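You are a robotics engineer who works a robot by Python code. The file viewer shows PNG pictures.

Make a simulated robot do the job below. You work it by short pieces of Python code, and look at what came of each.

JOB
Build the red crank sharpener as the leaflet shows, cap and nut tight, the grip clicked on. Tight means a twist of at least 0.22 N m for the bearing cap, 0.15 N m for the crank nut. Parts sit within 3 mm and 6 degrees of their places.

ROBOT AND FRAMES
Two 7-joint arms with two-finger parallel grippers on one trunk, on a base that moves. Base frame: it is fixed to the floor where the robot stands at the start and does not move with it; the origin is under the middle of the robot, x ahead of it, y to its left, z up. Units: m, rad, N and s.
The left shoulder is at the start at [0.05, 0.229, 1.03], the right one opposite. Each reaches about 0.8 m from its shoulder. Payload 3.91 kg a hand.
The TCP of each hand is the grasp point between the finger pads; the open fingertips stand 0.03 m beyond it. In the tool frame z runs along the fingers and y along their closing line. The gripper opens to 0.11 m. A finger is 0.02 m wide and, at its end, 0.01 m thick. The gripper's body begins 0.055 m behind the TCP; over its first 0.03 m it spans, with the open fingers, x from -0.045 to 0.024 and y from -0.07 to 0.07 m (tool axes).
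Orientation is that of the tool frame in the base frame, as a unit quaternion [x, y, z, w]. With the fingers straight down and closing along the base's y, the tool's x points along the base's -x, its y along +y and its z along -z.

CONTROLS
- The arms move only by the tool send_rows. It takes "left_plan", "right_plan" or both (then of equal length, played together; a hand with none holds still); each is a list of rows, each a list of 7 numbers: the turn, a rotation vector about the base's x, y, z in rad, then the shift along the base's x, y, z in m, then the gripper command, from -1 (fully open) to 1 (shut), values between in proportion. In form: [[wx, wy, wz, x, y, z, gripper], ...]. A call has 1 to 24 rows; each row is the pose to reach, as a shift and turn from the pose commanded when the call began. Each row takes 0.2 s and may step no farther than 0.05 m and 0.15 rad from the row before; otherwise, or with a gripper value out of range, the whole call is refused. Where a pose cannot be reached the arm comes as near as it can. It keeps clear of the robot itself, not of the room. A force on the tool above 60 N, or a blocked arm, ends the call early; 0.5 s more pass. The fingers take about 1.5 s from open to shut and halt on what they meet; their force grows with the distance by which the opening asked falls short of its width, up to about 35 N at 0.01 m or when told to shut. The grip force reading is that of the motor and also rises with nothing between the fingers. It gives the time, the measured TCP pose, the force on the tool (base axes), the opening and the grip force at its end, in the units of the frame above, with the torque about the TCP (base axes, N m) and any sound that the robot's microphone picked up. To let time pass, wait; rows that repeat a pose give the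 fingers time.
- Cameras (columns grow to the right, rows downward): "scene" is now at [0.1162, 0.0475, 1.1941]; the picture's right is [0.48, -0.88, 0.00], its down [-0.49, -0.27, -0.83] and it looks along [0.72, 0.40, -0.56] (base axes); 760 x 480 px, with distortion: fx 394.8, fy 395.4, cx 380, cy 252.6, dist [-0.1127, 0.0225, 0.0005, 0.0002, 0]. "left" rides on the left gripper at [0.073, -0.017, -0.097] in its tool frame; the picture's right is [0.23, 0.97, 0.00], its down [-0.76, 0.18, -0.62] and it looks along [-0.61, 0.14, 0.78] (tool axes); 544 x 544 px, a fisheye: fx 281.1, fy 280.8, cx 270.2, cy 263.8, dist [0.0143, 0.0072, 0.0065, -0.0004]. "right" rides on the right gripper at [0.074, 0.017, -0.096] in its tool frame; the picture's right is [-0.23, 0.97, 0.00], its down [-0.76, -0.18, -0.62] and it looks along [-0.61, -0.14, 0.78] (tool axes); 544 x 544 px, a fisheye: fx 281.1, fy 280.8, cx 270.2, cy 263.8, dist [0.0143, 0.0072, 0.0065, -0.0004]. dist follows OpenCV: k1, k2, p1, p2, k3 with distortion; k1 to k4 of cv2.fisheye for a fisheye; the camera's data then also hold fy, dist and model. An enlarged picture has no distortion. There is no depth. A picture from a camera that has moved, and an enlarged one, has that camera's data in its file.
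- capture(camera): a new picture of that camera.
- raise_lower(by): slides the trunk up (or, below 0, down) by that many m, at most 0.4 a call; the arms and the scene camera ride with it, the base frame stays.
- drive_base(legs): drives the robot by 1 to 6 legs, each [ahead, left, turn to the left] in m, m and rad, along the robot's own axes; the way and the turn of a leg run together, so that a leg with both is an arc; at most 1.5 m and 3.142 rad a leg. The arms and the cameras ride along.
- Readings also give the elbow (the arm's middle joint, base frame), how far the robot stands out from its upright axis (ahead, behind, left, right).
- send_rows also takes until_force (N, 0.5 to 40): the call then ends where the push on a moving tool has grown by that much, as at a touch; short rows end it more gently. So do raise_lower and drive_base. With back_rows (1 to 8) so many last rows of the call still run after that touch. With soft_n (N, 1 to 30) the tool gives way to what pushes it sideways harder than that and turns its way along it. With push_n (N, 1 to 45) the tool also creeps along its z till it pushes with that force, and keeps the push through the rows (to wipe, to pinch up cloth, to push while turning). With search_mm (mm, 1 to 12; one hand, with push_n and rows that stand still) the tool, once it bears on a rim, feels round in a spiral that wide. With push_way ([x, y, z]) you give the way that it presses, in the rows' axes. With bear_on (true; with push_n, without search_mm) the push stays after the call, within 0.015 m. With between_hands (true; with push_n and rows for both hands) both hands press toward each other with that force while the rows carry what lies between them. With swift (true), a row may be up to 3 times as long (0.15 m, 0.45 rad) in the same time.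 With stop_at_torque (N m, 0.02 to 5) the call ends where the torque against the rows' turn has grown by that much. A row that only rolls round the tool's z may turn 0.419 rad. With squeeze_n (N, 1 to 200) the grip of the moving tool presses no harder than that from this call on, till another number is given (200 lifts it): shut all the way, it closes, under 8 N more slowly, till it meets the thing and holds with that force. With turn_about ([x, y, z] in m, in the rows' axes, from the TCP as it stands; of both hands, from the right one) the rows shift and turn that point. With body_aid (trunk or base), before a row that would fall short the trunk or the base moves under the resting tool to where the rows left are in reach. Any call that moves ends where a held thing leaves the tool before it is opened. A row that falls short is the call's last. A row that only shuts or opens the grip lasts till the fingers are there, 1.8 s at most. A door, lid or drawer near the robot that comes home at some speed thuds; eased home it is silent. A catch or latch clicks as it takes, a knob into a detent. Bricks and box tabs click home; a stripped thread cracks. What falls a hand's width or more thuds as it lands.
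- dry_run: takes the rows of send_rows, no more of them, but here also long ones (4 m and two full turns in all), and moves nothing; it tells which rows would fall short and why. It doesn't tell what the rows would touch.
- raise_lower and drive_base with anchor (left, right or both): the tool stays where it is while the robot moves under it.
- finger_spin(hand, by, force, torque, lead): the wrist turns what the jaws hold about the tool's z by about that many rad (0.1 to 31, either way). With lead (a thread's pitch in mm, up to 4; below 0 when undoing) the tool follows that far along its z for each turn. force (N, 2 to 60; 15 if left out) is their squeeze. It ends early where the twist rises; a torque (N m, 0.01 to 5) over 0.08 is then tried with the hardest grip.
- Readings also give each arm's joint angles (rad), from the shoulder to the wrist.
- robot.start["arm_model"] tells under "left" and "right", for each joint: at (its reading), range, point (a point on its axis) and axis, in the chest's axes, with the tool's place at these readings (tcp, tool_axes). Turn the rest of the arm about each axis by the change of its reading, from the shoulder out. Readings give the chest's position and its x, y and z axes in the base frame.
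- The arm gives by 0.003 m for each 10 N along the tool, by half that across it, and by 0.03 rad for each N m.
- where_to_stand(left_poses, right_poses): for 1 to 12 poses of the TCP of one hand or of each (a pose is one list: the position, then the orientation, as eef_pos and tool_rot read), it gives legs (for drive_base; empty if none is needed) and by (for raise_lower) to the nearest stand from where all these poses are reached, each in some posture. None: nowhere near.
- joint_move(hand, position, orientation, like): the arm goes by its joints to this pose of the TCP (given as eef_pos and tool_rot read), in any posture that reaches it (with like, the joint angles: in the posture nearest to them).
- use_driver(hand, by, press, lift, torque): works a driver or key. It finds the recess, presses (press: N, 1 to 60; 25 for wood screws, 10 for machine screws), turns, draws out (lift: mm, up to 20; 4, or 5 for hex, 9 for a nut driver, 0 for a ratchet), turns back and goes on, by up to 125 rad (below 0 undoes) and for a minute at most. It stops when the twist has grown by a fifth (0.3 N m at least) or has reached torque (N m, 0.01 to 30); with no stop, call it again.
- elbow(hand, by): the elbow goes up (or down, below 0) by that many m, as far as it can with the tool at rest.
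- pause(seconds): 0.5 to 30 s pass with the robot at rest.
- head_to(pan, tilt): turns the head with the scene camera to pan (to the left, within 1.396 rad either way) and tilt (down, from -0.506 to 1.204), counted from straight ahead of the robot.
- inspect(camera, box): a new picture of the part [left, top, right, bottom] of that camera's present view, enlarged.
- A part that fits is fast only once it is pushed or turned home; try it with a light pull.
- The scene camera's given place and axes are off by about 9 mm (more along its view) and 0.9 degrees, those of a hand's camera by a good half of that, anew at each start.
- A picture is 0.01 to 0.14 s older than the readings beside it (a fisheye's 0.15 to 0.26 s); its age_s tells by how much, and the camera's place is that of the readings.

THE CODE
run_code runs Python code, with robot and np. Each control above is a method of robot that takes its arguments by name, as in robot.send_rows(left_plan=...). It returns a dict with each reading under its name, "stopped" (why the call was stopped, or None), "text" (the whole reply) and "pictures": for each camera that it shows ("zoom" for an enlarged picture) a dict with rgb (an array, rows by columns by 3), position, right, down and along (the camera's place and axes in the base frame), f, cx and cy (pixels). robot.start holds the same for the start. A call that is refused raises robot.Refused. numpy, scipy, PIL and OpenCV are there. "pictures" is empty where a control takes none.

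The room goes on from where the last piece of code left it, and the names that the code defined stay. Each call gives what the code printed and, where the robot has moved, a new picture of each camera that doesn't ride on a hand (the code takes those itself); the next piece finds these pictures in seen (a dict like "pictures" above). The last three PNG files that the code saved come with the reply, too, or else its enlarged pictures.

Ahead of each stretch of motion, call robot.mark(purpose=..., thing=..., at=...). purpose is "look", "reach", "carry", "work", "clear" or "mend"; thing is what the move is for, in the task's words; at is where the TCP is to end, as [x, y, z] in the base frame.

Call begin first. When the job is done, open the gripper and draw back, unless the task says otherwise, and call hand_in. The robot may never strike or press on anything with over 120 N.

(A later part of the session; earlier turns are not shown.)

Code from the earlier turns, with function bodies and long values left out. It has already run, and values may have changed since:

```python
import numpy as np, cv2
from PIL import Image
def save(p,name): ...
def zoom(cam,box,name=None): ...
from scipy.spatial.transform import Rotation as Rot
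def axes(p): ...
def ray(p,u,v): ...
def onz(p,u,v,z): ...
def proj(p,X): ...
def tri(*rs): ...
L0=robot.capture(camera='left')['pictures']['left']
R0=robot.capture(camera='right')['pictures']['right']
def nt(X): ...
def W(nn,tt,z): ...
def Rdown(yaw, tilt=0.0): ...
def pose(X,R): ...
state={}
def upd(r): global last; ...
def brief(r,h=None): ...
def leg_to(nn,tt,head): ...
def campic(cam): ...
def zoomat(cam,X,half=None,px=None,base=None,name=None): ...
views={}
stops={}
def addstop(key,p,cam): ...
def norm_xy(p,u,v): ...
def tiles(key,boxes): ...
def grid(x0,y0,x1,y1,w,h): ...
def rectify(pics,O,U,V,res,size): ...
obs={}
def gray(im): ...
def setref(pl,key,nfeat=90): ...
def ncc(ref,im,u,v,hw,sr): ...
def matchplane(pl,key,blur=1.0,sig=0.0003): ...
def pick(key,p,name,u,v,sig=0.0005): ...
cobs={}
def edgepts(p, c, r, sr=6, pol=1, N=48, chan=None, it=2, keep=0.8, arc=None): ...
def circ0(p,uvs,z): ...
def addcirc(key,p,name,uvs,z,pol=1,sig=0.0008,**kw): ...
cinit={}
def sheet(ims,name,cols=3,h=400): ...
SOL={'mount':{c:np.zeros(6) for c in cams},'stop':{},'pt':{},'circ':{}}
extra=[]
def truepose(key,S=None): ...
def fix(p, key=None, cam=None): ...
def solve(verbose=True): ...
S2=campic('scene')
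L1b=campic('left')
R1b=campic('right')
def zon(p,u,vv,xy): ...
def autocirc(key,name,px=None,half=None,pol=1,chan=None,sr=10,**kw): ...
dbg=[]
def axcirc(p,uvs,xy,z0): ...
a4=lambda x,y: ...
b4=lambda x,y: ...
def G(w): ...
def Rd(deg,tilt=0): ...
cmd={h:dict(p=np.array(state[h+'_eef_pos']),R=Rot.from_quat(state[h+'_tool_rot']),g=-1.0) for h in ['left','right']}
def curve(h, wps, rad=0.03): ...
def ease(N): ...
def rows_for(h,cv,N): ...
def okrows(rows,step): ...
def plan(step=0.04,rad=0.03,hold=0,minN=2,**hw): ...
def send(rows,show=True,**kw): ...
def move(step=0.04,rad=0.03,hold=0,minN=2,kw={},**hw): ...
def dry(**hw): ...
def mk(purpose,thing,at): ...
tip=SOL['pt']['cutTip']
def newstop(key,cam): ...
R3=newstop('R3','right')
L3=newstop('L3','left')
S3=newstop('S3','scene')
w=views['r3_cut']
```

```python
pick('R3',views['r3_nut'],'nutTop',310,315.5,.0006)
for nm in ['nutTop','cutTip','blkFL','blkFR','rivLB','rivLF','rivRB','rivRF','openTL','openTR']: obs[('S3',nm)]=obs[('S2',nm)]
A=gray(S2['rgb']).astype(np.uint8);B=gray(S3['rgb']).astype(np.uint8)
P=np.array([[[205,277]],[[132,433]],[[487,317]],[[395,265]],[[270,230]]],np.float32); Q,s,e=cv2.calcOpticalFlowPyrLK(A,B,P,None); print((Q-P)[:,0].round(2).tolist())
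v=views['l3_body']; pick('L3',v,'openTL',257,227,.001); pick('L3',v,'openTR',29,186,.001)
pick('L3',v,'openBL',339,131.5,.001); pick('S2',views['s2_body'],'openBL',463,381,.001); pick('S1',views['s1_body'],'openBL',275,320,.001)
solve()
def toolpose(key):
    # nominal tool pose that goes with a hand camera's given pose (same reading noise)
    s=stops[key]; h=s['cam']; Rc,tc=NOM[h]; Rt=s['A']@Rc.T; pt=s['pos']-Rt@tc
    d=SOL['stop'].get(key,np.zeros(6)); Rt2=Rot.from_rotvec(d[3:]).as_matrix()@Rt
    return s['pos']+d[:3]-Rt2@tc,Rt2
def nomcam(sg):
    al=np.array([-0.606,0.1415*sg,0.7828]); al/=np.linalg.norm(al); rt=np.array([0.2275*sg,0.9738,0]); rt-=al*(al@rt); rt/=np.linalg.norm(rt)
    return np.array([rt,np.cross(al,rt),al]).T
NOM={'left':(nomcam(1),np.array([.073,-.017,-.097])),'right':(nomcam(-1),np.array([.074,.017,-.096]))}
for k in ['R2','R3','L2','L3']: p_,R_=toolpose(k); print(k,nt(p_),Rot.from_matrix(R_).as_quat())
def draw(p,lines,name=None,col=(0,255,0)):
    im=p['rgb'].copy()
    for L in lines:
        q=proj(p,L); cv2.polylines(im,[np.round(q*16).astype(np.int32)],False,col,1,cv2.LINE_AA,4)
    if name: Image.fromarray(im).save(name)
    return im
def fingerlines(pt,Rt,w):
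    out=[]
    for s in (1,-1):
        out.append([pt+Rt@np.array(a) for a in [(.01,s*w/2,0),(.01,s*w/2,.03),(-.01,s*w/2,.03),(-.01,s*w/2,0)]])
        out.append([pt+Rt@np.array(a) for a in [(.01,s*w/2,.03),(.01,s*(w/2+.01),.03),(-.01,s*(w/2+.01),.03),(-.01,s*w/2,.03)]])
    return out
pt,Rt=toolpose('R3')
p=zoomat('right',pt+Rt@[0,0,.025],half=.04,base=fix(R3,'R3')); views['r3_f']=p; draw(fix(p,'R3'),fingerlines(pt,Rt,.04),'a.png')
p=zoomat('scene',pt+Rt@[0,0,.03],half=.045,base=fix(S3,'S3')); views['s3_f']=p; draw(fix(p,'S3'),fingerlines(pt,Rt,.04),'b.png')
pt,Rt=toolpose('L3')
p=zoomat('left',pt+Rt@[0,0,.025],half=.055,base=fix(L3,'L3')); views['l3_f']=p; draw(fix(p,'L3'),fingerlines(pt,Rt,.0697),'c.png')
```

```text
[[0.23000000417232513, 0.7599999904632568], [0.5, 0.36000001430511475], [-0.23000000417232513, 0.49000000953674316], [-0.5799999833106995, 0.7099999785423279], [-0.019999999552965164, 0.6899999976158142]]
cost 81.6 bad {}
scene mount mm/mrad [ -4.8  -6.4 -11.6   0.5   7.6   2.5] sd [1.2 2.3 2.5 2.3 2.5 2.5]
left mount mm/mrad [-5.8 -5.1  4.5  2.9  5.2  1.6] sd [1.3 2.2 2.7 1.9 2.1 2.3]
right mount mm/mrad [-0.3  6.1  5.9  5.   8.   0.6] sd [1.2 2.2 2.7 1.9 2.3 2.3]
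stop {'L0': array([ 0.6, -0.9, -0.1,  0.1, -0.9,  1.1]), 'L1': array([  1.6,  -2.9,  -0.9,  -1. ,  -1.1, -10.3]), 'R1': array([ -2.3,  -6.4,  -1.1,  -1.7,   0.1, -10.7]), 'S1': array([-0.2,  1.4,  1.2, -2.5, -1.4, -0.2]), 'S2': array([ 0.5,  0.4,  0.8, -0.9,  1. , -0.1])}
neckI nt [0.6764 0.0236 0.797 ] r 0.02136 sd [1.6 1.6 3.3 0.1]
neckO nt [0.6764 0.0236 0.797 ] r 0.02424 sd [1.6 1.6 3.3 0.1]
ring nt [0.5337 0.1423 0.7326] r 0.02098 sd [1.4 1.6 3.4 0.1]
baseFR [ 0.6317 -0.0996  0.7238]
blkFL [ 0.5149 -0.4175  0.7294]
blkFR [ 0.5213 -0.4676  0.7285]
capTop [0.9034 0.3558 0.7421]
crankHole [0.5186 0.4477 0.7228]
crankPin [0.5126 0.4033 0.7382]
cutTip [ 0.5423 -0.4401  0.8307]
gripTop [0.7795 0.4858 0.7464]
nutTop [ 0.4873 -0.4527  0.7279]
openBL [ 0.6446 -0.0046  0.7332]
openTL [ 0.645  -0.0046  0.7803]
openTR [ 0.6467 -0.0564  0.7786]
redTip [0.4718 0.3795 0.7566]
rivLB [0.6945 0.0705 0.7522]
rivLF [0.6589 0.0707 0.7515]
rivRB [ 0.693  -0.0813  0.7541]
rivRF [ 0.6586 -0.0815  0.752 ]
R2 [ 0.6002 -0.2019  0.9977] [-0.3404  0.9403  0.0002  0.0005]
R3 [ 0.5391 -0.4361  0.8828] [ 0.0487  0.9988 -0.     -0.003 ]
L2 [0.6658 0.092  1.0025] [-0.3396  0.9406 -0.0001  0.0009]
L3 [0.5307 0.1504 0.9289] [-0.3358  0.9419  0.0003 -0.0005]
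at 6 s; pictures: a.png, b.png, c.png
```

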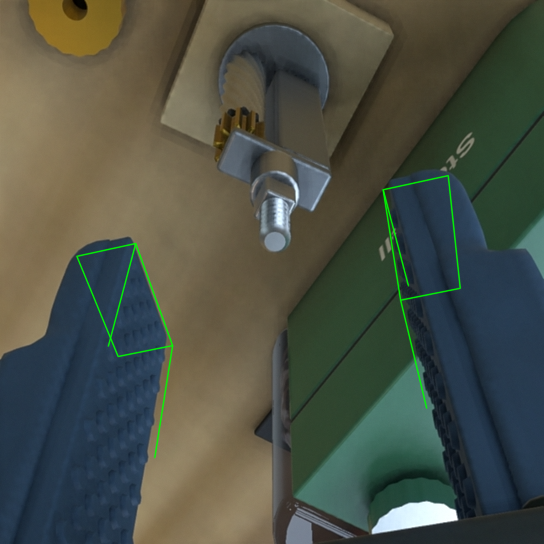

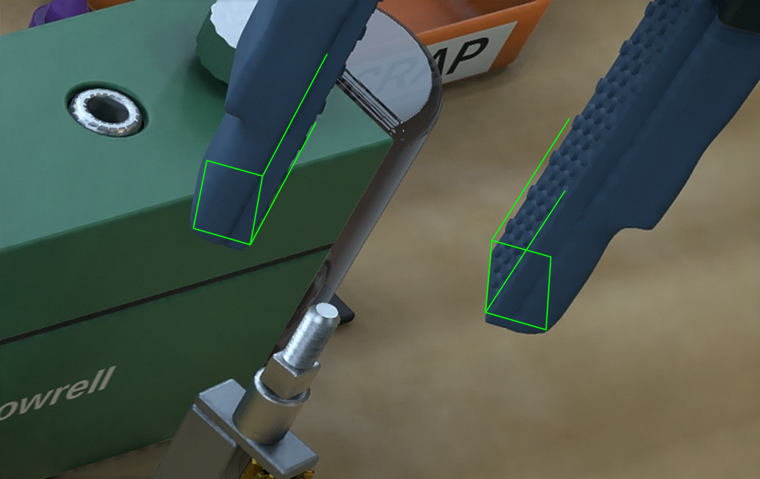

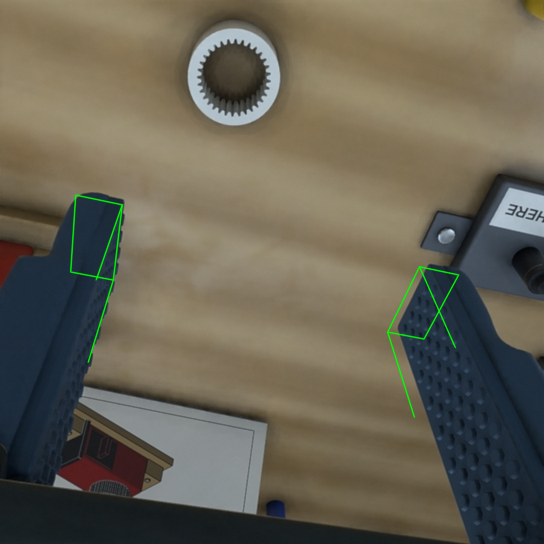

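```python
tobs={}  # (stop,hand-stop,name)->xy : points fixed in a tool frame
ims=[];zs=[]
for cam,key,uvs in [('left','L3',[(101,349),(204.5,371),(424,385),(477,382),(211,204),(352,238)]),('right','R3',[(72,355),(133,353),(378,320),(476,297),(226,215),(311,192)])]:
    for u,v in uvs:
        p=zoom(cam,[u-24,v-24,u+24,v+24]); zs.append(p); im=(np.clip(p['rgb']/255.*2.0,0,1)**0.7*255).astype(np.uint8)
        for g in range(0,544,100):
            cv2.line(im,(g,0),(g,8),(255,255,0),1); cv2.line(im,(0,g),(8,g),(255,255,0),1)
        ims.append(im)
sheet(ims[:6],'a.png',3,544); sheet(ims[6:],'b.png',3,544)
```

```text
at 6 s; pictures: a.png, b.png
```

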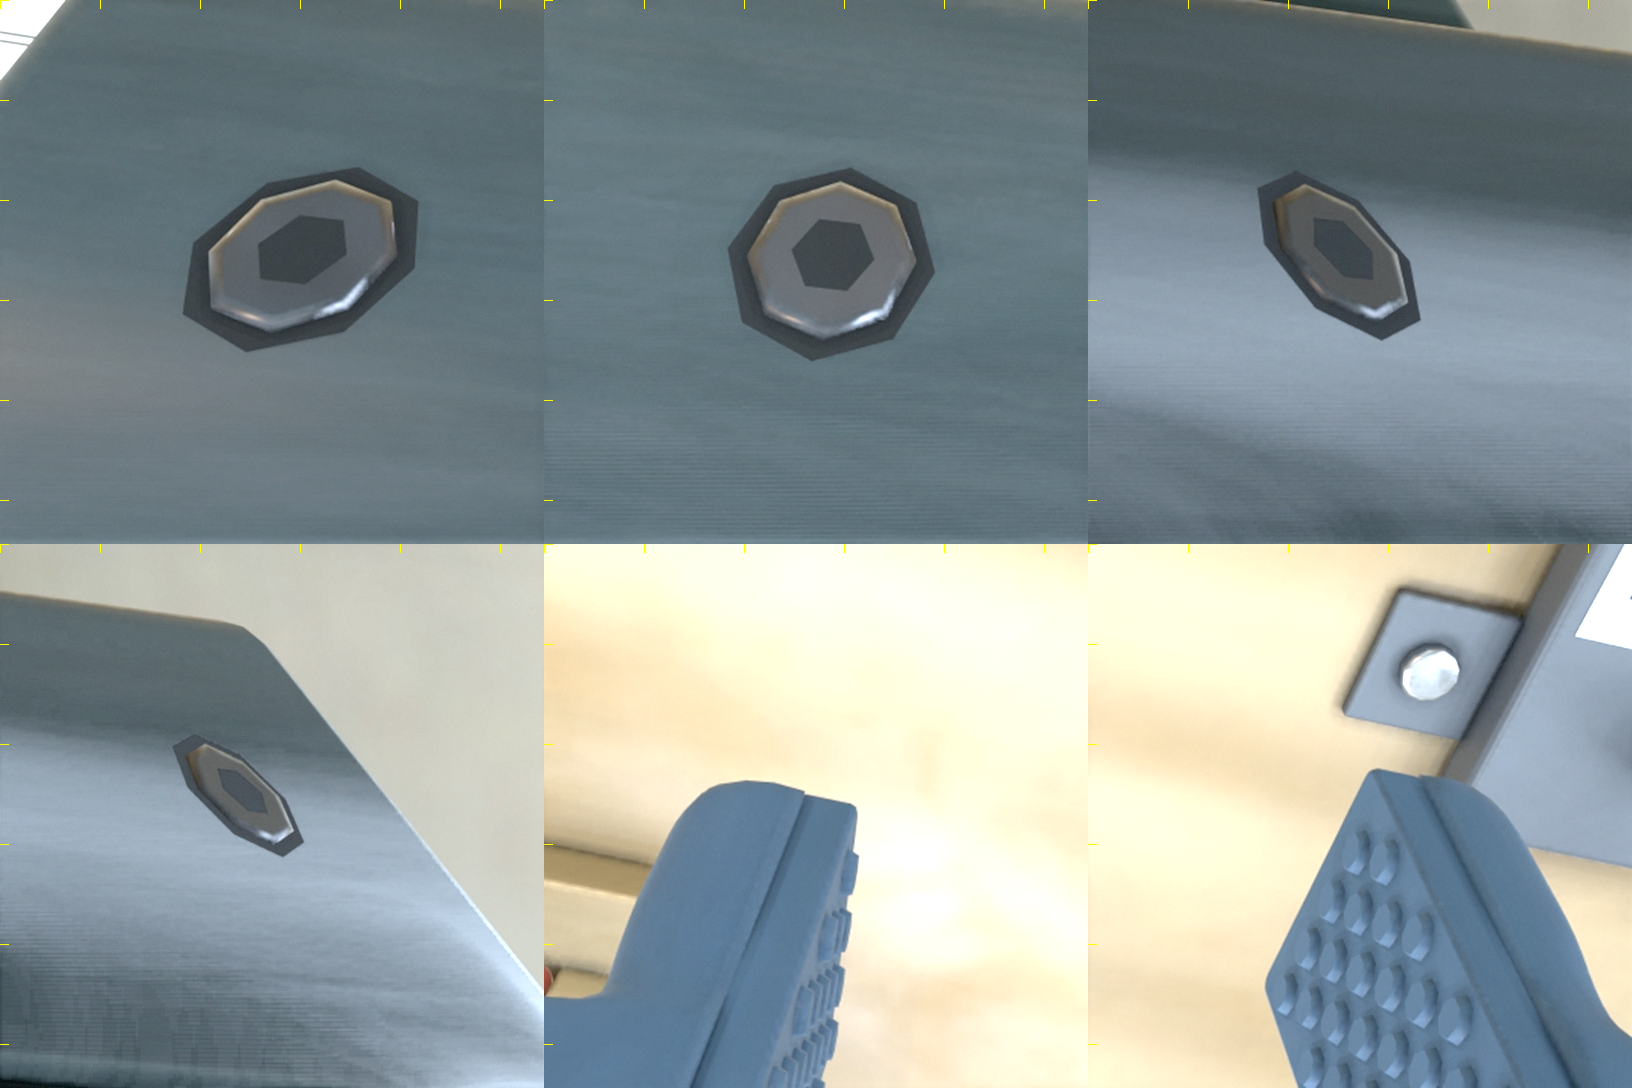

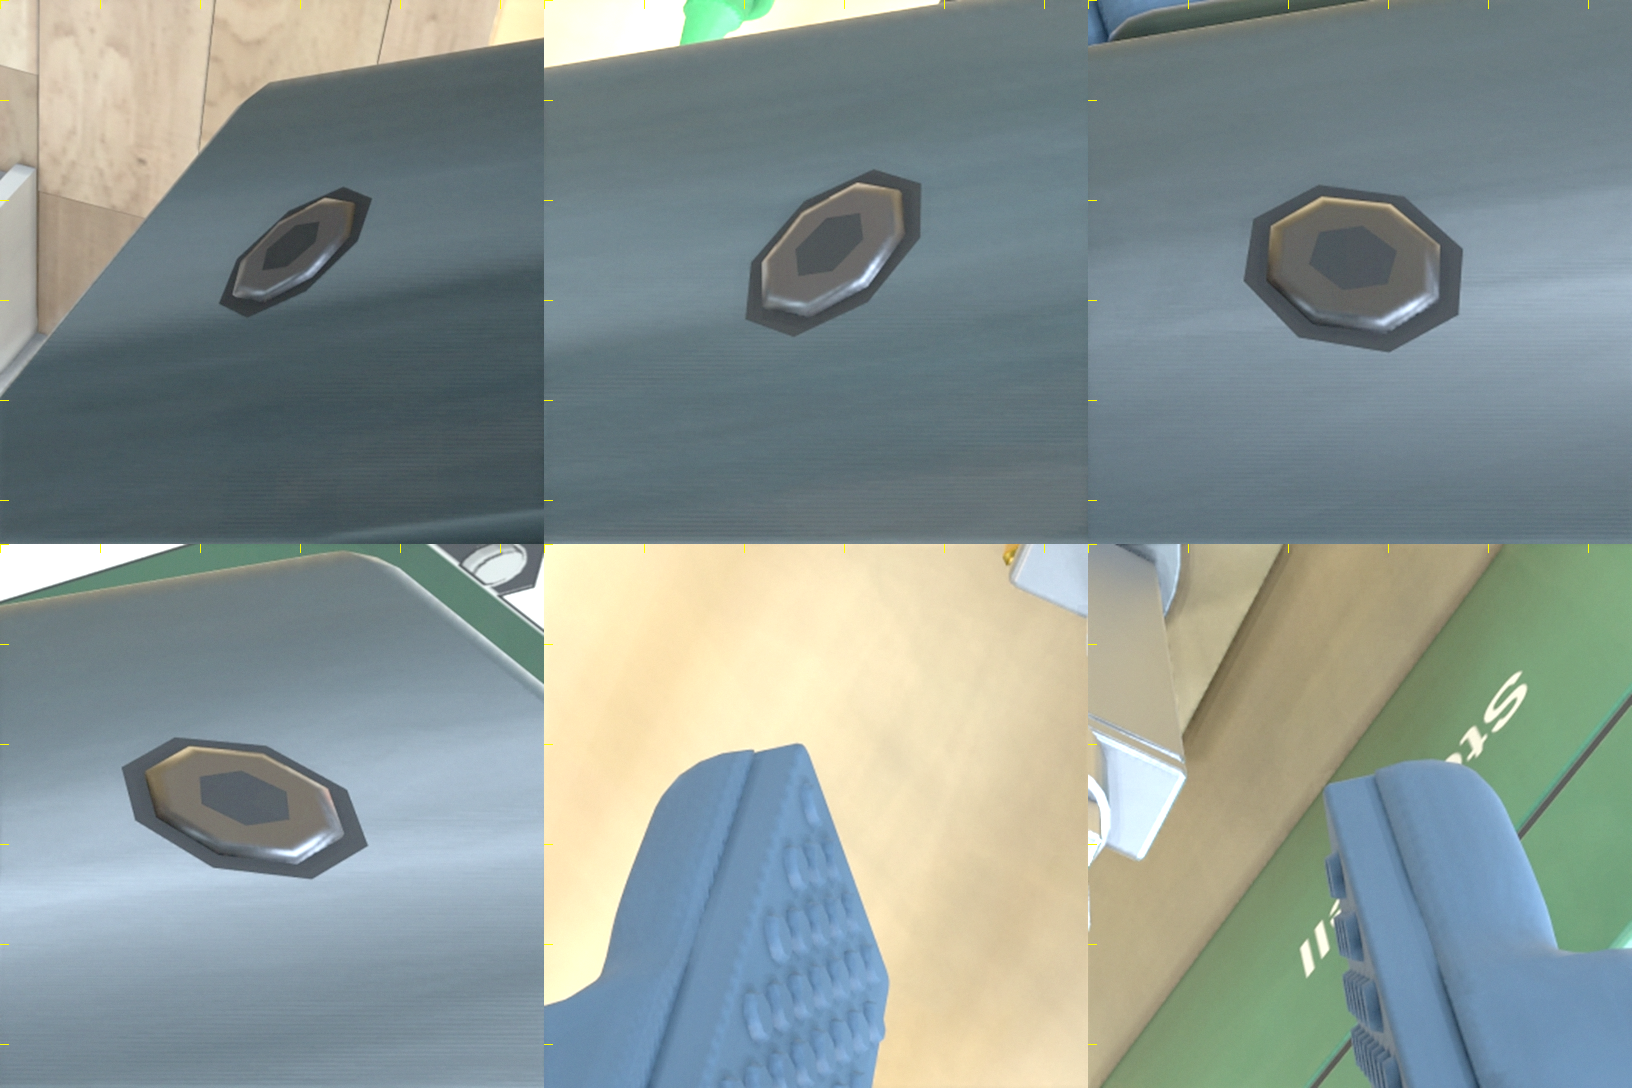

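```python
for key,P,h in [('R3',R3,'right'),('L3',L3,'left')]:
    Rt=Rot.from_quat(state[h+'_tool_rot']).as_matrix(); print(key,Rt.T@(P['position']-np.array(state[h+'_eef_pos'])),(Rt.T@axes(P)).T.round(4).tolist())
for P,h,pp,qq in [(L0,'left',robot.start['left_eef_pos'],robot.start['left_tool_rot']),(R0,'right',robot.start['right_eef_pos'],robot.start['right_tool_rot']),(L1b,'left',[0.4584,0.4906,1.0033],[-0.34,0.94,0,0.001]),(R1b,'right',[0.5925,0.2214,0.9986],[-0.339,0.941,0,0.001])]:
    Rt=Rot.from_quat(qq).as_matrix(); print(h,Rt.T@(P['position']-np.array(pp)),(Rt.T@axes(P)).T.round(4).tolist())
# theta: sx,sy1,sy2,sz,a,b,c
def lin(kind,s,w=0):
    M=np.zeros((3,7));X0=np.zeros(3)
    if kind in('s1','s2'): M[0,0]=1;M[2,3]=1;M[1,1 if kind=='s1' else 2]=s
    else: M[0,4]=1 if kind=='near' else -1; M[1,5]=s; M[2,6]=1; X0[1]=s*w/2
    return M,X0
TO=[]
for i,(cam,kind,s,w_,u,v) in enumerate([('left','s2',-1,0,302.5,249.5),('left','s1',-1,0,833-544,255),('left','s1',1,0,1343.5-1088,248.5),('left','s2',1,0,242.5,790.5-544),('left','near',-1,.0697,858-544,805-544),('left','near',1,.0697,1373-1088,767-544),
    ('right','s2',-1,0,290.5,246),('right','s1',-1,0,829.5-544,244.5),('right','s1',1,0,1353-1088,258),('right','s2',1,0,244.5,798-544),('right','near',-1,.04,804-544,742-544),('right','near',1,.04,1323-1088,785-544)]):
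    TO.append((cam,lin(kind,s,w_),norm_xy(zs[i],u,v),5e-5 if kind[0]=='s' else 1.5e-4))
TO.append(('left',lin('far',1,.0697),norm_xy(zs[5],1264-1088,986-544),2e-4)); TO.append(('right',lin('far',-1,.04),norm_xy(zs[10],890-544,978-544),2e-4))
TH={}
def toolfix(S):
    A=[];b=[]
    for cam,(M,X0),xy,sg in TO:
        Rc,tc=NOM[cam]; m=S['mount'][cam]; o=tc+Rc@m[:3]; d=Rc@Rot.from_rotvec(m[3:]).as_matrix()@np.r_[xy,1]; d/=np.linalg.norm(d)
        P=np.eye(3)-np.outer(d,d); A.append(P@M/sg); b.append(P@(o-X0)/sg)
    pr=np.zeros((4,7)); pr[0,4]=1/.001; pr[1,5]=1/.001; pr[2,6]=1/.0007; pr[3,0]=1/.002
    A.append(pr); b.append(np.array([.0095/.001,.0007/.001,.03/.0007,.024/.002]))
    A=np.vstack(A);b=np.concatenate(b); x=np.linalg.lstsq(A,b,rcond=None)[0]; TH['x']=x; TH['res']=A@x-b; return A@x-b
extra.append(toolfix)
stops['S3']['loose']=2
solve(); toolfix(SOL); print(TH['x'],np.abs(TH['res']).max())
```

```text
R3 [ 0.0737  0.0172 -0.0967] [[-0.2251, 0.9743, -0.001], [-0.7622, -0.1767, -0.6227], [-0.6069, -0.1395, 0.7824]]
L3 [ 0.0722 -0.0169 -0.0966] [[0.2269, 0.9739, 0.0021], [-0.7619, 0.1789, -0.6225], [-0.6066, 0.1397, 0.7826]]
left [ 0.0734 -0.0167 -0.0963] [[0.2275, 0.9738, -0.0001], [-0.7612, 0.1778, -0.6237], [-0.6073, 0.142, 0.7817]]
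right [ 0.0751  0.018  -0.097 ] [[-0.2296, 0.9733, 0.0014], [-0.7609, -0.1786, -0.6237], [-0.6068, -0.1442, 0.7816]]
left [ 0.0724 -0.0158 -0.0968] [[0.2266, 0.974, 0.0003], [-0.7623, 0.1775, -0.6224], [-0.6063, 0.1408, 0.7827]]
right [ 0.0736  0.0169 -0.0952] [[-0.2246, 0.9745, -0.0009], [-0.7636, -0.1765, -0.6211], [-0.6054, -0.1388, 0.7837]]
cost 84.8 bad {}
scene mount mm/mrad [ -4.4  -7.7 -10.3  -0.1   8.    2.1] sd [0.8 1.1 1.2 2.4 2.1 2. ]
left mount mm/mrad [-7.3 -4.2  5.7  3.   4.8  1.6] sd [0.2 0.5 1.2 1.7 1.1 0.7]
right mount mm/mrad [-0.3  7.3  7.5  5.   8.4 -0.5] sd [0.1 0.5 1.2 1.7 1.1 0.7]
stop {'L1': array([  1.4,  -2.9,  -1. ,  -1.1,  -0.9, -10.1]), 'R1': array([ -2.2,  -7. ,  -0.9,  -1.8,   0.3, -11.9]), 'S3': array([-0.8, -0.3, -1.1,  1.7, -2.2, -0.5])}
neckI nt [0.6781 0.0226 0.7964] r 0.02137 sd [0.6 0.7 1.5 0. ]
neckO nt [0.6781 0.0226 0.7963] r 0.02425 sd [0.6 0.7 1.5 0.1]
ring nt [0.5352 0.1414 0.7319] r 0.02099 sd [0.6 0.7 1.6 0. ]
baseFR [ 0.6333 -0.1007  0.7231]
blkFL [ 0.5164 -0.4188  0.7289]
blkFR [ 0.5228 -0.469   0.7278]
capTop [0.9051 0.3549 0.7413]
crankHole [0.5201 0.4469 0.722 ]
crankPin [0.5141 0.4024 0.7375]
cutTip [ 0.5439 -0.4415  0.8301]
gripTop [0.7811 0.485  0.7456]
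nutTop [ 0.4888 -0.4542  0.7272]
openBL [ 0.6462 -0.0056  0.7325]
openTL [ 0.6466 -0.0056  0.7797]
openTR [ 0.6482 -0.0575  0.778 ]
redTip [0.4733 0.3786 0.7559]
rivLB [0.6961 0.0695 0.7515]
rivLF [0.6605 0.0697 0.7508]
rivRB [ 0.6946 -0.0824  0.7535]
rivRF [ 0.6602 -0.0826  0.7513]
[ 0.0235  0.0252  0.0459 -0.0638  0.0097  0.0006  0.03  ] 0.6389137937405955
at 6 s; pictures: none, as the robot has not moved
```

```python
tip=SOL['pt']['cutTip']; v2=fix(views['s2_cut'],'S2'); w3=fix(views['r3_cut'],'R3')
print('shoulder',axcirc(v2,[a4(*q) for q in [(298,330),(335,385),(400,404),(455,385),(467,360)]],tip,.81))
jf=axcirc(v2,[a4(*q) for q in [(232,450),(265,500),(330,525),(385,510)]],tip,.80); print('journal foot',jf)
zp=jf[0][0]
cs=[nt(onz(w3,*q,zp)) for q in [(235,248),(212,298),(361,308),(337,355)]]; print(cs, np.mean(cs,0))
d=cs[0]+cs[1]-cs[2]-cs[3]; print('pinion dir',np.degrees(np.arctan2(d[1],d[0]))%360)
print('disc',axcirc(w3,[(213,185),(235,125),(290,103),(340,128),(360,180)],tip,.734))
gz=zp+0.0015+0.03
mk('reach','cutter unit',[tip[0],tip[1],gz])
r=move(right=[(np.array([tip[0],tip[1],.862]),None,G(.034)),(np.array([tip[0],tip[1],gz]),None,G(.026))],step=0.02,rad=0.01,hold=2)
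R4=newstop('R4','right')
pt,Rt=toolpose('R4')
p=zoomat('right',pt+Rt@[0,0,.015],half=.028,base=fix(R4,'R4')); views['r4_f']=p; draw(fix(p,'R4'),fingerlines(pt,Rt,.026)+[[pt+Rt@[0,0,-.005],pt+Rt@[0,0,.03]]],'a.png')
p=zoomat('scene',pt+Rt@[0,0,.03],half=.04,base=fix(S3,'S3'),name='b.png')
```

```text
shoulder (array([0.8083, 0.005 ]), np.float64(0.00035086457745391476))
journal foot (array([0.7967, 0.005 ]), np.float64(8.752529711939395e-05))
[array([ 0.5321, -0.438 ,  0.7967]), array([ 0.5332, -0.447 ,  0.7967]), array([ 0.5546, -0.4354,  0.7967]), array([ 0.5558, -0.4443,  0.7967])] [ 0.5439 -0.4412  0.7967]
pinion dir 186.63608277371776
disc (array([0.7305, 0.0153]), np.float64(0.00046553904734308177))
right err mm (nt) [ 0.1 -1.1 -0.9] rot err mrad [0.  0.  6.5]
stopped: None clock 8.1
right pos [0.7013, -0.0001, 0.8273] nt [ 0.544  -0.4426  0.8273] rot [0.048, 0.999, 0.0, 0.0] F [-0.5, 0.0, 0.6] M [0.02, 0.0, 0.01] w 0.0259 gf 0.0 q [1.473, 1.562, -1.522, 2.159, -1.595, 1.531, -1.754] elb [0.6022, -0.283, 1.0301]
TEXT ["right joints allow a turn about the tool's z of: [4.712, -1.222]"]
at 8 s; pictures: scene, a.png, b.png
```

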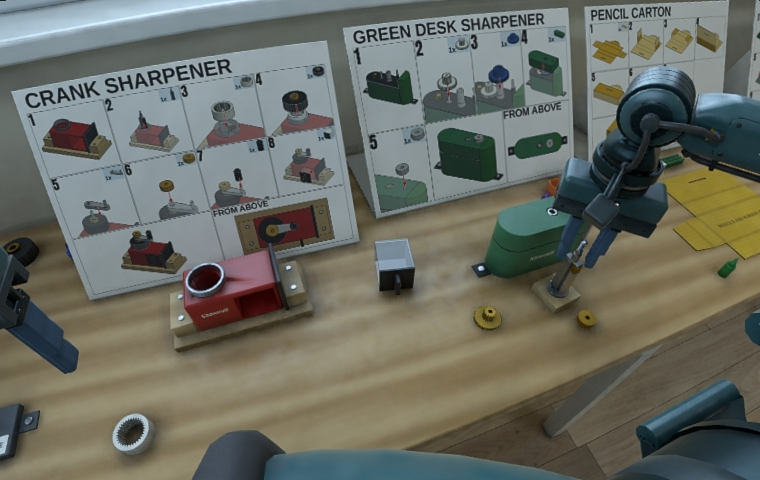

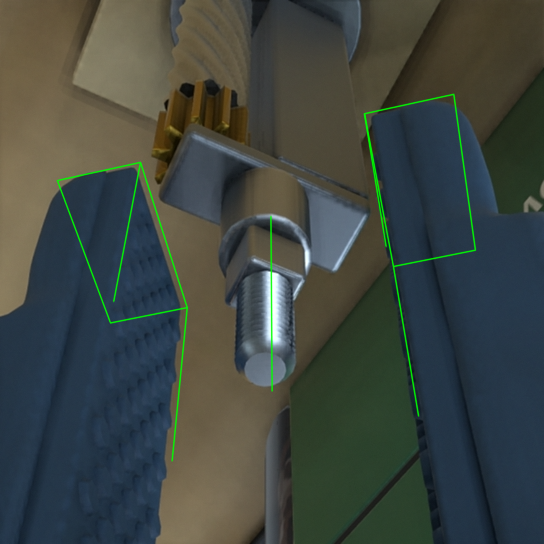

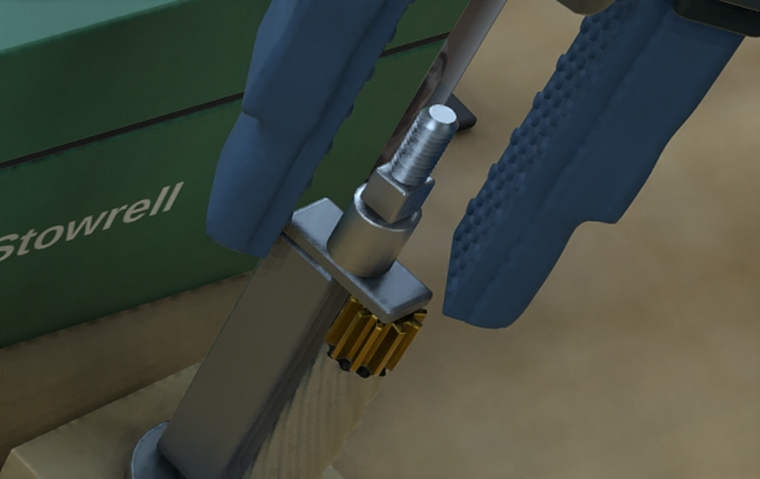

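```python
p=views['r4_f']; pick('R4',p,'cutTip',265.5,370,.0008)
for nm,a,b in [('plFL',(235,248),(192,129)),('plFR',(212,298),(163,199)),('plBL',(361,308),(368,210)),('plBR',(337,355),(332,271))]:
    pick('R3',views['r3_cut'],nm,*a,.0015); pick('R4',p,nm,*b,.0015)
solve(False)
pt,Rt=toolpose('R4'); print('tool',nt(pt))
for nm in ['cutTip','plFL','plFR','plBL','plBR']: print(nm,nt(SOL['pt'][nm]),'in tool',Rt.T@(SOL['pt'][nm]-pt))
```

```text
tool [ 0.5444 -0.4421  0.8279]
cutTip [ 0.5435 -0.4418  0.8304] in tool [ 0.0008 -0.0005 -0.0026]
plFL [ 0.5324 -0.4402  0.7914] in tool [ 0.0098 -0.0071  0.0365]
plFR [ 0.5328 -0.4475  0.7966] in tool [ 0.0044 -0.012   0.0312]
plBL [ 0.5547 -0.4364  0.7951] in tool [-0.0034  0.0113  0.0328]
plBR [ 0.5555 -0.4451  0.7961] in tool [-0.0101  0.0056  0.0317]
at 8 s; pictures: none, as the robot has not moved
```

```python
def grip(h,g,n_=1,**kw): return send({h:[[0,0,0,0,0,0,float(g)]]*n_},**kw)
r=grip('right',1.0)
wd=r['right_gripper_width']
if 0.006<wd<0.0115:
    N=SOL['circ']['neckI'][:3]; p0=cmd['right']['p'].copy()
    mk('carry','cutter unit',[N[0],N[1],.837])
    r=move(right=[(p0+[0,0,.03],None),(p0+[0,0,.115],None)],step=0.025)
    brief(r,'right')
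    views['s_held']=zoomat('scene',cmd['right']['p']+[0,0,-.06],half=.075,base=fix(S3,'S3'),name='a.png')
```

```text
right err mm (nt) [ 0.7 -0.2  0.8] rot err mrad [0.  0.  6.5]
stopped: None clock 8.9
right pos [0.7014, 0.0008, 0.8288] nt [ 0.5446 -0.442   0.8288] rot [0.048, 0.999, 0.0, 0.0] F [0.1, 1.0, 0.4] M [0.03, -0.01, -0.01] w 0.0093 gf 34.7 q [1.475, 1.564, -1.52, 2.159, -1.593, 1.534, -1.754] elb [0.6022, -0.283, 1.0301]
TEXT ["right joints allow a turn about the tool's z of: [4.712, -1.222]"]
right err mm (nt) [-0.3 -0.4  0.6] rot err mrad [0.  0.  6.5]
stopped: None clock 10.7
right pos [0.7009, 0.0001, 0.9438] nt [ 0.5438 -0.4422  0.9438] rot [0.048, 0.999, 0.0, 0.0] F [-0.8, 0.0, -0.7] M [-0.01, 0.01, 0.0] w 0.0093 gf 35.2 q [1.642, 1.504, -1.285, 2.1, -1.377, 1.876, -1.726] elb [0.6129, -0.2721, 1.0393]
TEXT ["right joints allow a turn about the tool's z of: [4.712, -1.222]"]
stopped: None clock 10.7
right pos [0.7009, 0.0001, 0.9438] nt [ 0.5438 -0.4422  0.9438] rot [0.048, 0.999, 0.0, 0.0] F [-0.8, 0.0, -0.7] M [-0.01, 0.01, 0.0] w 0.0093 gf 35.2 q [1.642, 1.504, -1.285, 2.1, -1.377, 1.876, -1.726] elb [0.6129, -0.2721, 1.0393]
at 11 s; pictures: scene, a.png
```

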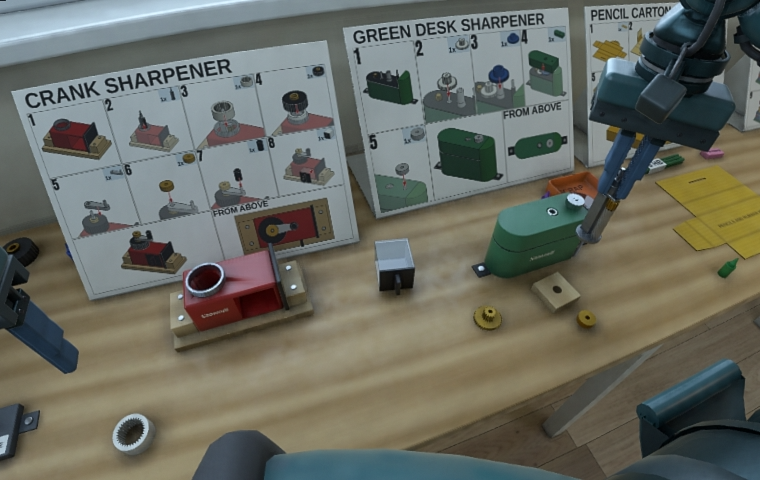

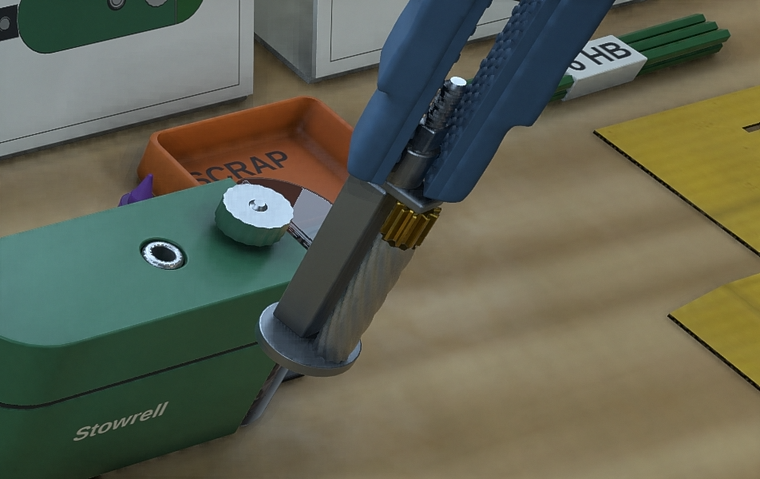

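```python
N=SOL['circ']['neckI'][:3]
r=move(right=[(W(.60,-.20,.945),Rd(-5)),(np.array([N[0],N[1],.935]),Rd(38.2)),(np.array([N[0],N[1],.914]),None)],rad=0.04,hold=2)
R5=newstop('R5','right'); L5=newstop('L5','left'); S5=newstop('S5','scene')
views['r5']=zoomat('right',N+[0,0,.03],half=.045,base=fix(R5,'R5'),name='a.png')
views['s5']=zoomat('scene',N+[0,0,.04],half=.06,base=fix(S5,'S5'),name='b.png')
views['l5']=zoomat('left',N+[0,0,.02],half=.05,base=fix(L5,'L5'),name='c.png')
```

```text
right err mm (nt) [ 0.   0.7 -0.6] rot err mrad [-4.   4.   0.2]
stopped: None clock 14.4
right pos [0.5113, 0.4457, 0.9134] nt [0.6779 0.0231 0.9134] rot [-0.625, 0.781, -0.002, -0.002] F [0.4, 0.0, -1.5] M [-0.01, -0.02, -0.02] w 0.0093 gf 34.9 q [1.658, -0.037, -1.459, 1.204, -1.525, 1.707, -2.552] elb [0.6008, 0.1588, 1.0603]
TEXT ["right joints allow a turn about the tool's z of: [5.585, -0.349]"]
at 14 s; pictures: scene, a.png, b.png, c.png
```

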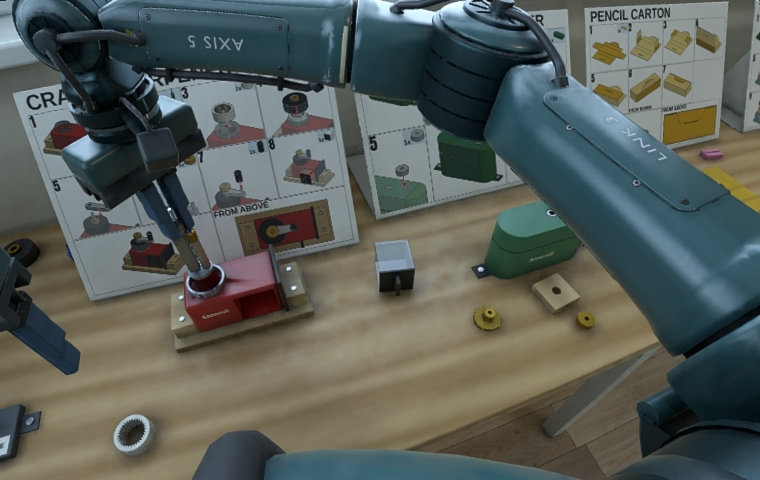

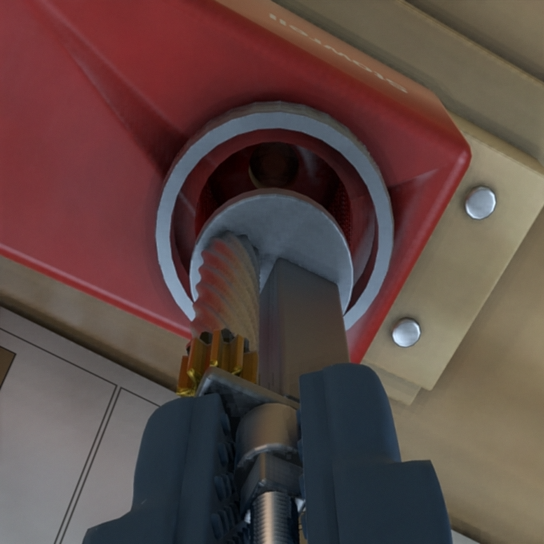

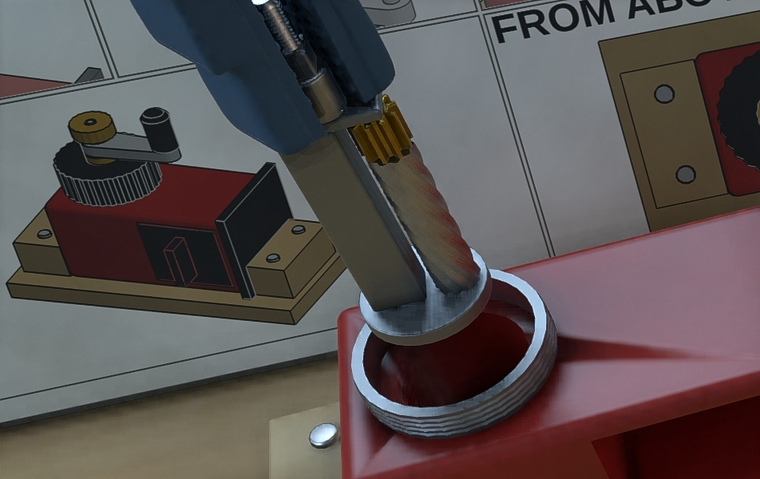

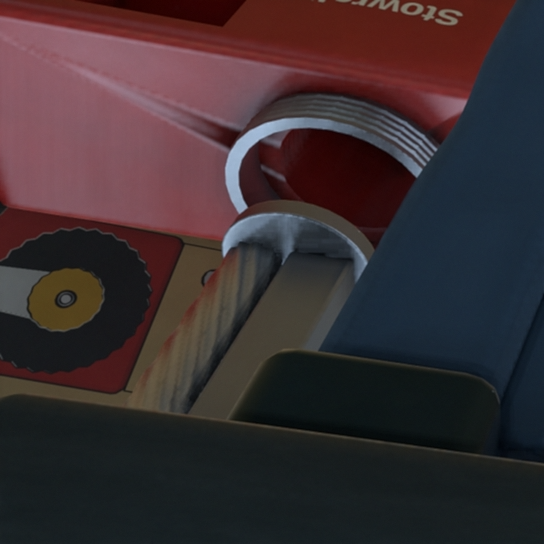

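```python
def addarc(key,p,name,uvs,z,pol=1,sig=0.0008,sr=3,chan=None,N=40,gap=75):
    # like addcirc, but only over the arcs between the given points
    pf=fix(p,key); c,r=circ0(pf,uvs,z); P=np.array([onz(pf,u,v,z) for u,v in uvs]); a=np.unwrap(np.arctan2(P[:,1]-c[1],P[:,0]-c[0]))
    pts,c,r,e=edgepts(pf,c,r,pol=pol,sr=sr,chan=chan,N=N,arc=(a[0],a[-1]))
    cobs[(key,name)]=(np.array([norm_xy(p,u,v) for u,v in pts]),sig); cinit.setdefault(name,np.r_[c,r])
    im=p['rgb'].copy()
    for u,v in pts: cv2.circle(im,(int(round(u)),int(round(v))),1,(0,255,0),-1)
    dbg.append(im); print(key,name,nt(c),round(r,5),'err',round(e,6),len(pts)); return c,r
dbg=[]; ch=[-.3,.6,.7]
addarc('R5',views['r5'],'neckI',[(188,295),(170,235),(200,160),(270,128),(345,160),(378,235),(355,305)],.7964,pol=-1,chan=ch)
addarc('S5',views['s5'],'neckI',[(366,345),(380,394),(430,407),(500,383),(535,325),(515,288)],.7964,pol=-1,chan=ch)
addarc('L5',views['l5'],'neckI',[(247,203),(239,175),(262,138),(310,128),(370,142),(412,175)],.7964,pol=-1,chan=ch)
pick('R5',views['r5'],'rivLF',480.5,202.5,.001); pick('R5',views['r5'],'rivLB',406,332,.001); pick('S5',views['s5'],'rivLB',323,434.5,.0007)
tiles('S5',grid(20,100,400,300,190,120)); matchplane('leaf1','S5')
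tiles('R5',grid(0,130,330,340,140,140)); matchplane('leaf1','R5')
tiles('L5',grid(0,230,300,440,120,120)); matchplane('leaf1','L5'); autocirc('L5','ring'); autocirc('S5','ring')
solve(False)
addarc('R5',views['r5'],'disc5',[(191,275),(205,225),(240,199),(275,194),(320,210),(348,250),(352,290)],.816,pol=1,chan=ch)
addarc('S5',views['s5'],'disc5',[(360,298),(375,326),(410,336),(455,326),(484,295),(487,268)],.816,pol=1,chan=ch)
addarc('L5',views['l5'],'disc5',[(223,245),(240,222),(280,211),(325,222),(360,250)],.816,pol=1,chan=ch)
solve(); sheet(dbg,'a.png',4); dbg=[]
print('disc-neck mm',(nt(SOL['circ']['disc5'][:3])-nt(SOL['circ']['neckI'][:3]))*1e3,'tool',nt(toolpose('R5')[0]))
r5=fix(views['r5'],'R5'); N=SOL['circ']['neckI'][:3]
print('bore',axcirc(r5,[(196,225),(215,168),(270,141),(330,165),(352,225)],N,.785))
```

```text
R5 neckI [0.6768 0.0224 0.7964] 0.02135 err 1.3e-05 39
S5 neckI [0.6774 0.0224 0.7964] 0.02136 err 8e-06 40
L5 neckI [0.6783 0.0216 0.7964] 0.0214 err 1.6e-05 37
leaf1 S5 50 res px 0.1
leaf1 R5 25 res px 1.12
leaf1 L5 16 res px 0.34
L5 ring [0.5368 0.1466 0.732 ] 0.0215 err 1.6e-05 47
S5 ring [0.528  0.1342 0.732 ] 0.02047 err 3.1e-05 47
R5 disc5 [0.6788 0.0224 0.816 ] 0.01564 err 4.5e-05 34
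S5 disc5 [0.6793 0.0222 0.816 ] 0.01524 err 0.000143 32
L5 disc5 [0.6805 0.0214 0.816 ] 0.01603 err 5.9e-05 27
cost 122.6 bad {}
scene mount mm/mrad [ -4.5  -8.4 -10.9  -1.3   8.8   2.1] sd [0.7 0.9 1.  1.9 1.7 1.6]
left mount mm/mrad [-7.3 -4.   5.   3.7  4.8  1.8] sd [0.2 0.5 1.1 1.4 1.  0.7]
right mount mm/mrad [-0.3  7.5  6.9  6.   8.3 -0.8] sd [0.1 0.5 1.1 1.4 1.  0.7]
stop {'L1': array([  1.5,  -3.1,  -1.2,  -1.2,  -0.9, -10.2]), 'L2': array([ 0.2, -0.6, -1. , -0.4,  0.7, -0.2]), 'R1': array([ -2.2,  -7.2,  -1. ,  -1.9,  -0. , -12.5]), 'S3': array([-0.8, -0.5, -1.2,  1.7, -2.2, -0.4])}
disc5 nt [0.6783 0.0221 0.8176] r 0.0155 sd [0.5 0.6 1.3 0.1]
neckI nt [0.6774 0.0222 0.797 ] r 0.02136 sd [0.5 0.6 1.3 0. ]
neckO nt [0.6774 0.0222 0.797 ] r 0.02422 sd [0.5 0.6 1.3 0. ]
ring nt [0.5346 0.1409 0.7327] r 0.02097 sd [0.4 0.6 1.4 0. ]
baseFR [ 0.6325 -0.101   0.7238]
blkFL [ 0.5156 -0.4188  0.7298]
blkFR [ 0.522  -0.469   0.7287]
capTop [0.9043 0.3542 0.7417]
crankHole [0.5196 0.4462 0.7228]
crankPin [0.5136 0.4017 0.7382]
cutTip [ 0.5432 -0.4415  0.8309]
gripTop [0.7804 0.4842 0.7461]
nutTop [ 0.488  -0.4542  0.7281]
openBL [ 0.6455 -0.006   0.7332]
openTL [ 0.646  -0.006   0.7803]
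openTR [ 0.6476 -0.0578  0.7787]
plBL [ 0.5544 -0.4361  0.7956]
plBR [ 0.5551 -0.4448  0.7966]
plFL [ 0.532  -0.4398  0.792 ]
plFR [ 0.5325 -0.4472  0.7972]
redTip [0.4729 0.378  0.7567]
rivLB [0.6953 0.0691 0.7523]
rivLF [0.6595 0.0692 0.7519]
rivRB [ 0.6938 -0.0828  0.7541]
rivRF [ 0.6594 -0.0829  0.7521]
disc-neck mm [ 0.9322 -0.0841 20.6361] tool [0.6787 0.0232 0.9139]
bore (array([0.7854, 0.0167]), np.float64(6.213734642474336e-05))
at 14 s; pictures: none, as the robot has not moved
```

```python
p0=cmd['right']['p'].copy(); p1=p0+W(-.001,-.0003,0)
r=move(right=[(p1+[0,0,-.012],None),(p1+[0,0,-.084],None)],step=0.01,rad=0.005,kw=dict(until_force=5))
R6=newstop('R6','right')
views['r6']=zoomat('right',N+[0,0,.012],half=.036,base=fix(R6,'R6'),name='a.png')
views['s6']=zoomat('scene',N+[0,0,.012],half=.04,base=fix(S5,'S5'),name='b.png')
```

```text
right err mm (nt) [ 0.2 -0.6  3.9] rot err mrad [-2.  0.  3.]
stopped: stopped in row 11 (right hand): the force on the tool changed by as much as was asked; the commanded pose now lies on the row's line, as far along as the tool got clock 18.6
right pos [0.5115, 0.4441, 0.8338] nt [0.677  0.0218 0.8338] rot [-0.626, 0.78, -0.001, 0.0] F [0.7, 1.3, 1.1] M [0.06, -0.02, -0.02] w 0.0093 gf 35.1 q [1.532, -0.019, -1.55, 1.244, -1.613, 1.581, -2.536] elb [0.6064, 0.1574, 1.0216]
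TEXT ["right joints allow a turn about the tool's z of: [5.585, -0.349]", "stopped in row 11 (right hand): the force on the tool changed by as much as was asked; the commanded pose now lies on the row's line, as far along as the tool got"]
at 19 s; pictures: scene, a.png, b.png
```

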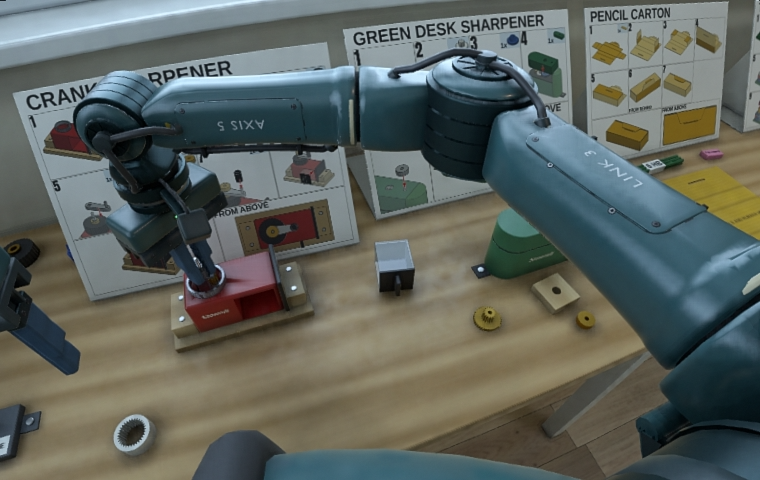

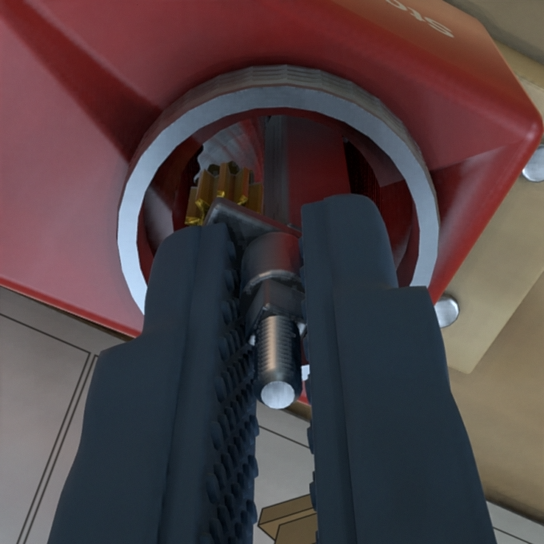

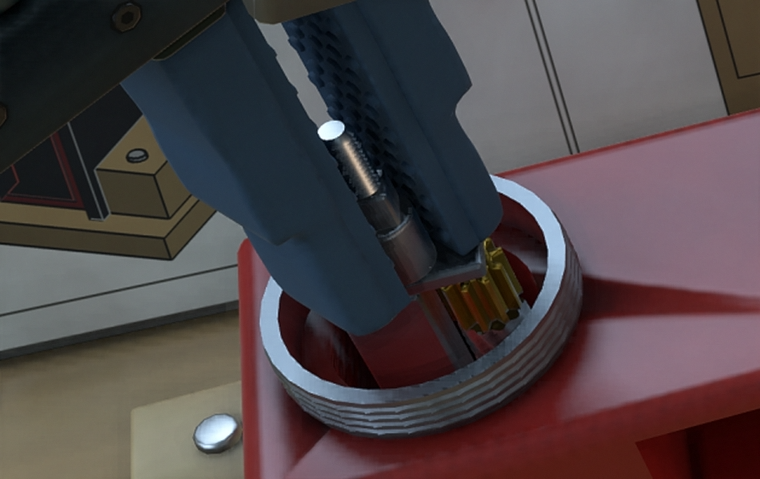

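```python
mk('work','cutter unit',cmd['right']['p'])
r=send({'right':[[0,0,0,0,0,0,1.0]]*5},push_n=12)
print(r['text'])
```

```text
right err mm (nt) [ 0.1 -0.2 -0.1] rot err mrad [0. 0. 3.]
stopped: None clock 19.8
right pos [0.5117, 0.444, 0.8337] nt [0.6771 0.0216 0.8337] rot [-0.626, 0.78, 0.0, 0.0] F [0.4, 1.1, 8.8] M [0.0, 0.03, -0.02] w 0.0093 gf 35.0 q [1.532, -0.017, -1.548, 1.244, -1.613, 1.58, -2.538] elb [0.6068, 0.1585, 1.0215]
TEXT ["right joints allow a turn about the tool's z of: [5.585, -0.349]"]
clock: 19.8
left_eef_pos: [0.3161, 0.4505, 0.9289]
left_tool_rot: [-0.336, 0.942, 0.001, -0.001]
left_ft_force: [0.4, -0.7, -0.1]
left_mean force: [0.2, 0.06, -0.11]
left_moment: [0.01, 0.01, 0.01]
left_gripper_width: 0.0695
left_gripper_force: 0.0
left_joint angles: [1.691, 1.025, -1.37, 2.295, 1.824, -1.758, 1.293]
left_elbow: [0.0653, 0.6033, 1.0582]
right_eef_pos: [0.5117, 0.444, 0.8337]
right_tool_rot: [-0.626, 0.78, 0.0, 0.0]
right_ft_force: [0.4, 1.1, 8.8]
right_mean force: [0.35, 1.02, 9.33]
right_moment: [0.0, 0.03, -0.02]
right_gripper_width: 0.0093
right_gripper_force: 35.0
right_joint angles: [1.532, -0.017, -1.548, 1.244, -1.613, 1.58, -2.538]
right_elbow: [0.6068, 0.1585, 1.0215]
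right joints allow a turn about the tool's z of: [5.585, -0.349]
trunk travel left (down, up): [-0.254, 0.249]
robot x, y, heading: [0.1993, 0.0851, 0.696]
stands out: [0.522, 0.295, 0.545, 0.295]
chest position: [0.1989, 0.0867, 1.0348]
chest axes: [[0.7692, 0.639, 0.0007], [-0.639, 0.7692, 0.0001], [-0.0005, -0.0005, 1.0]]
head pan, tilt: [-0.351, 0.848]
at 20 s; pictures: scene
```

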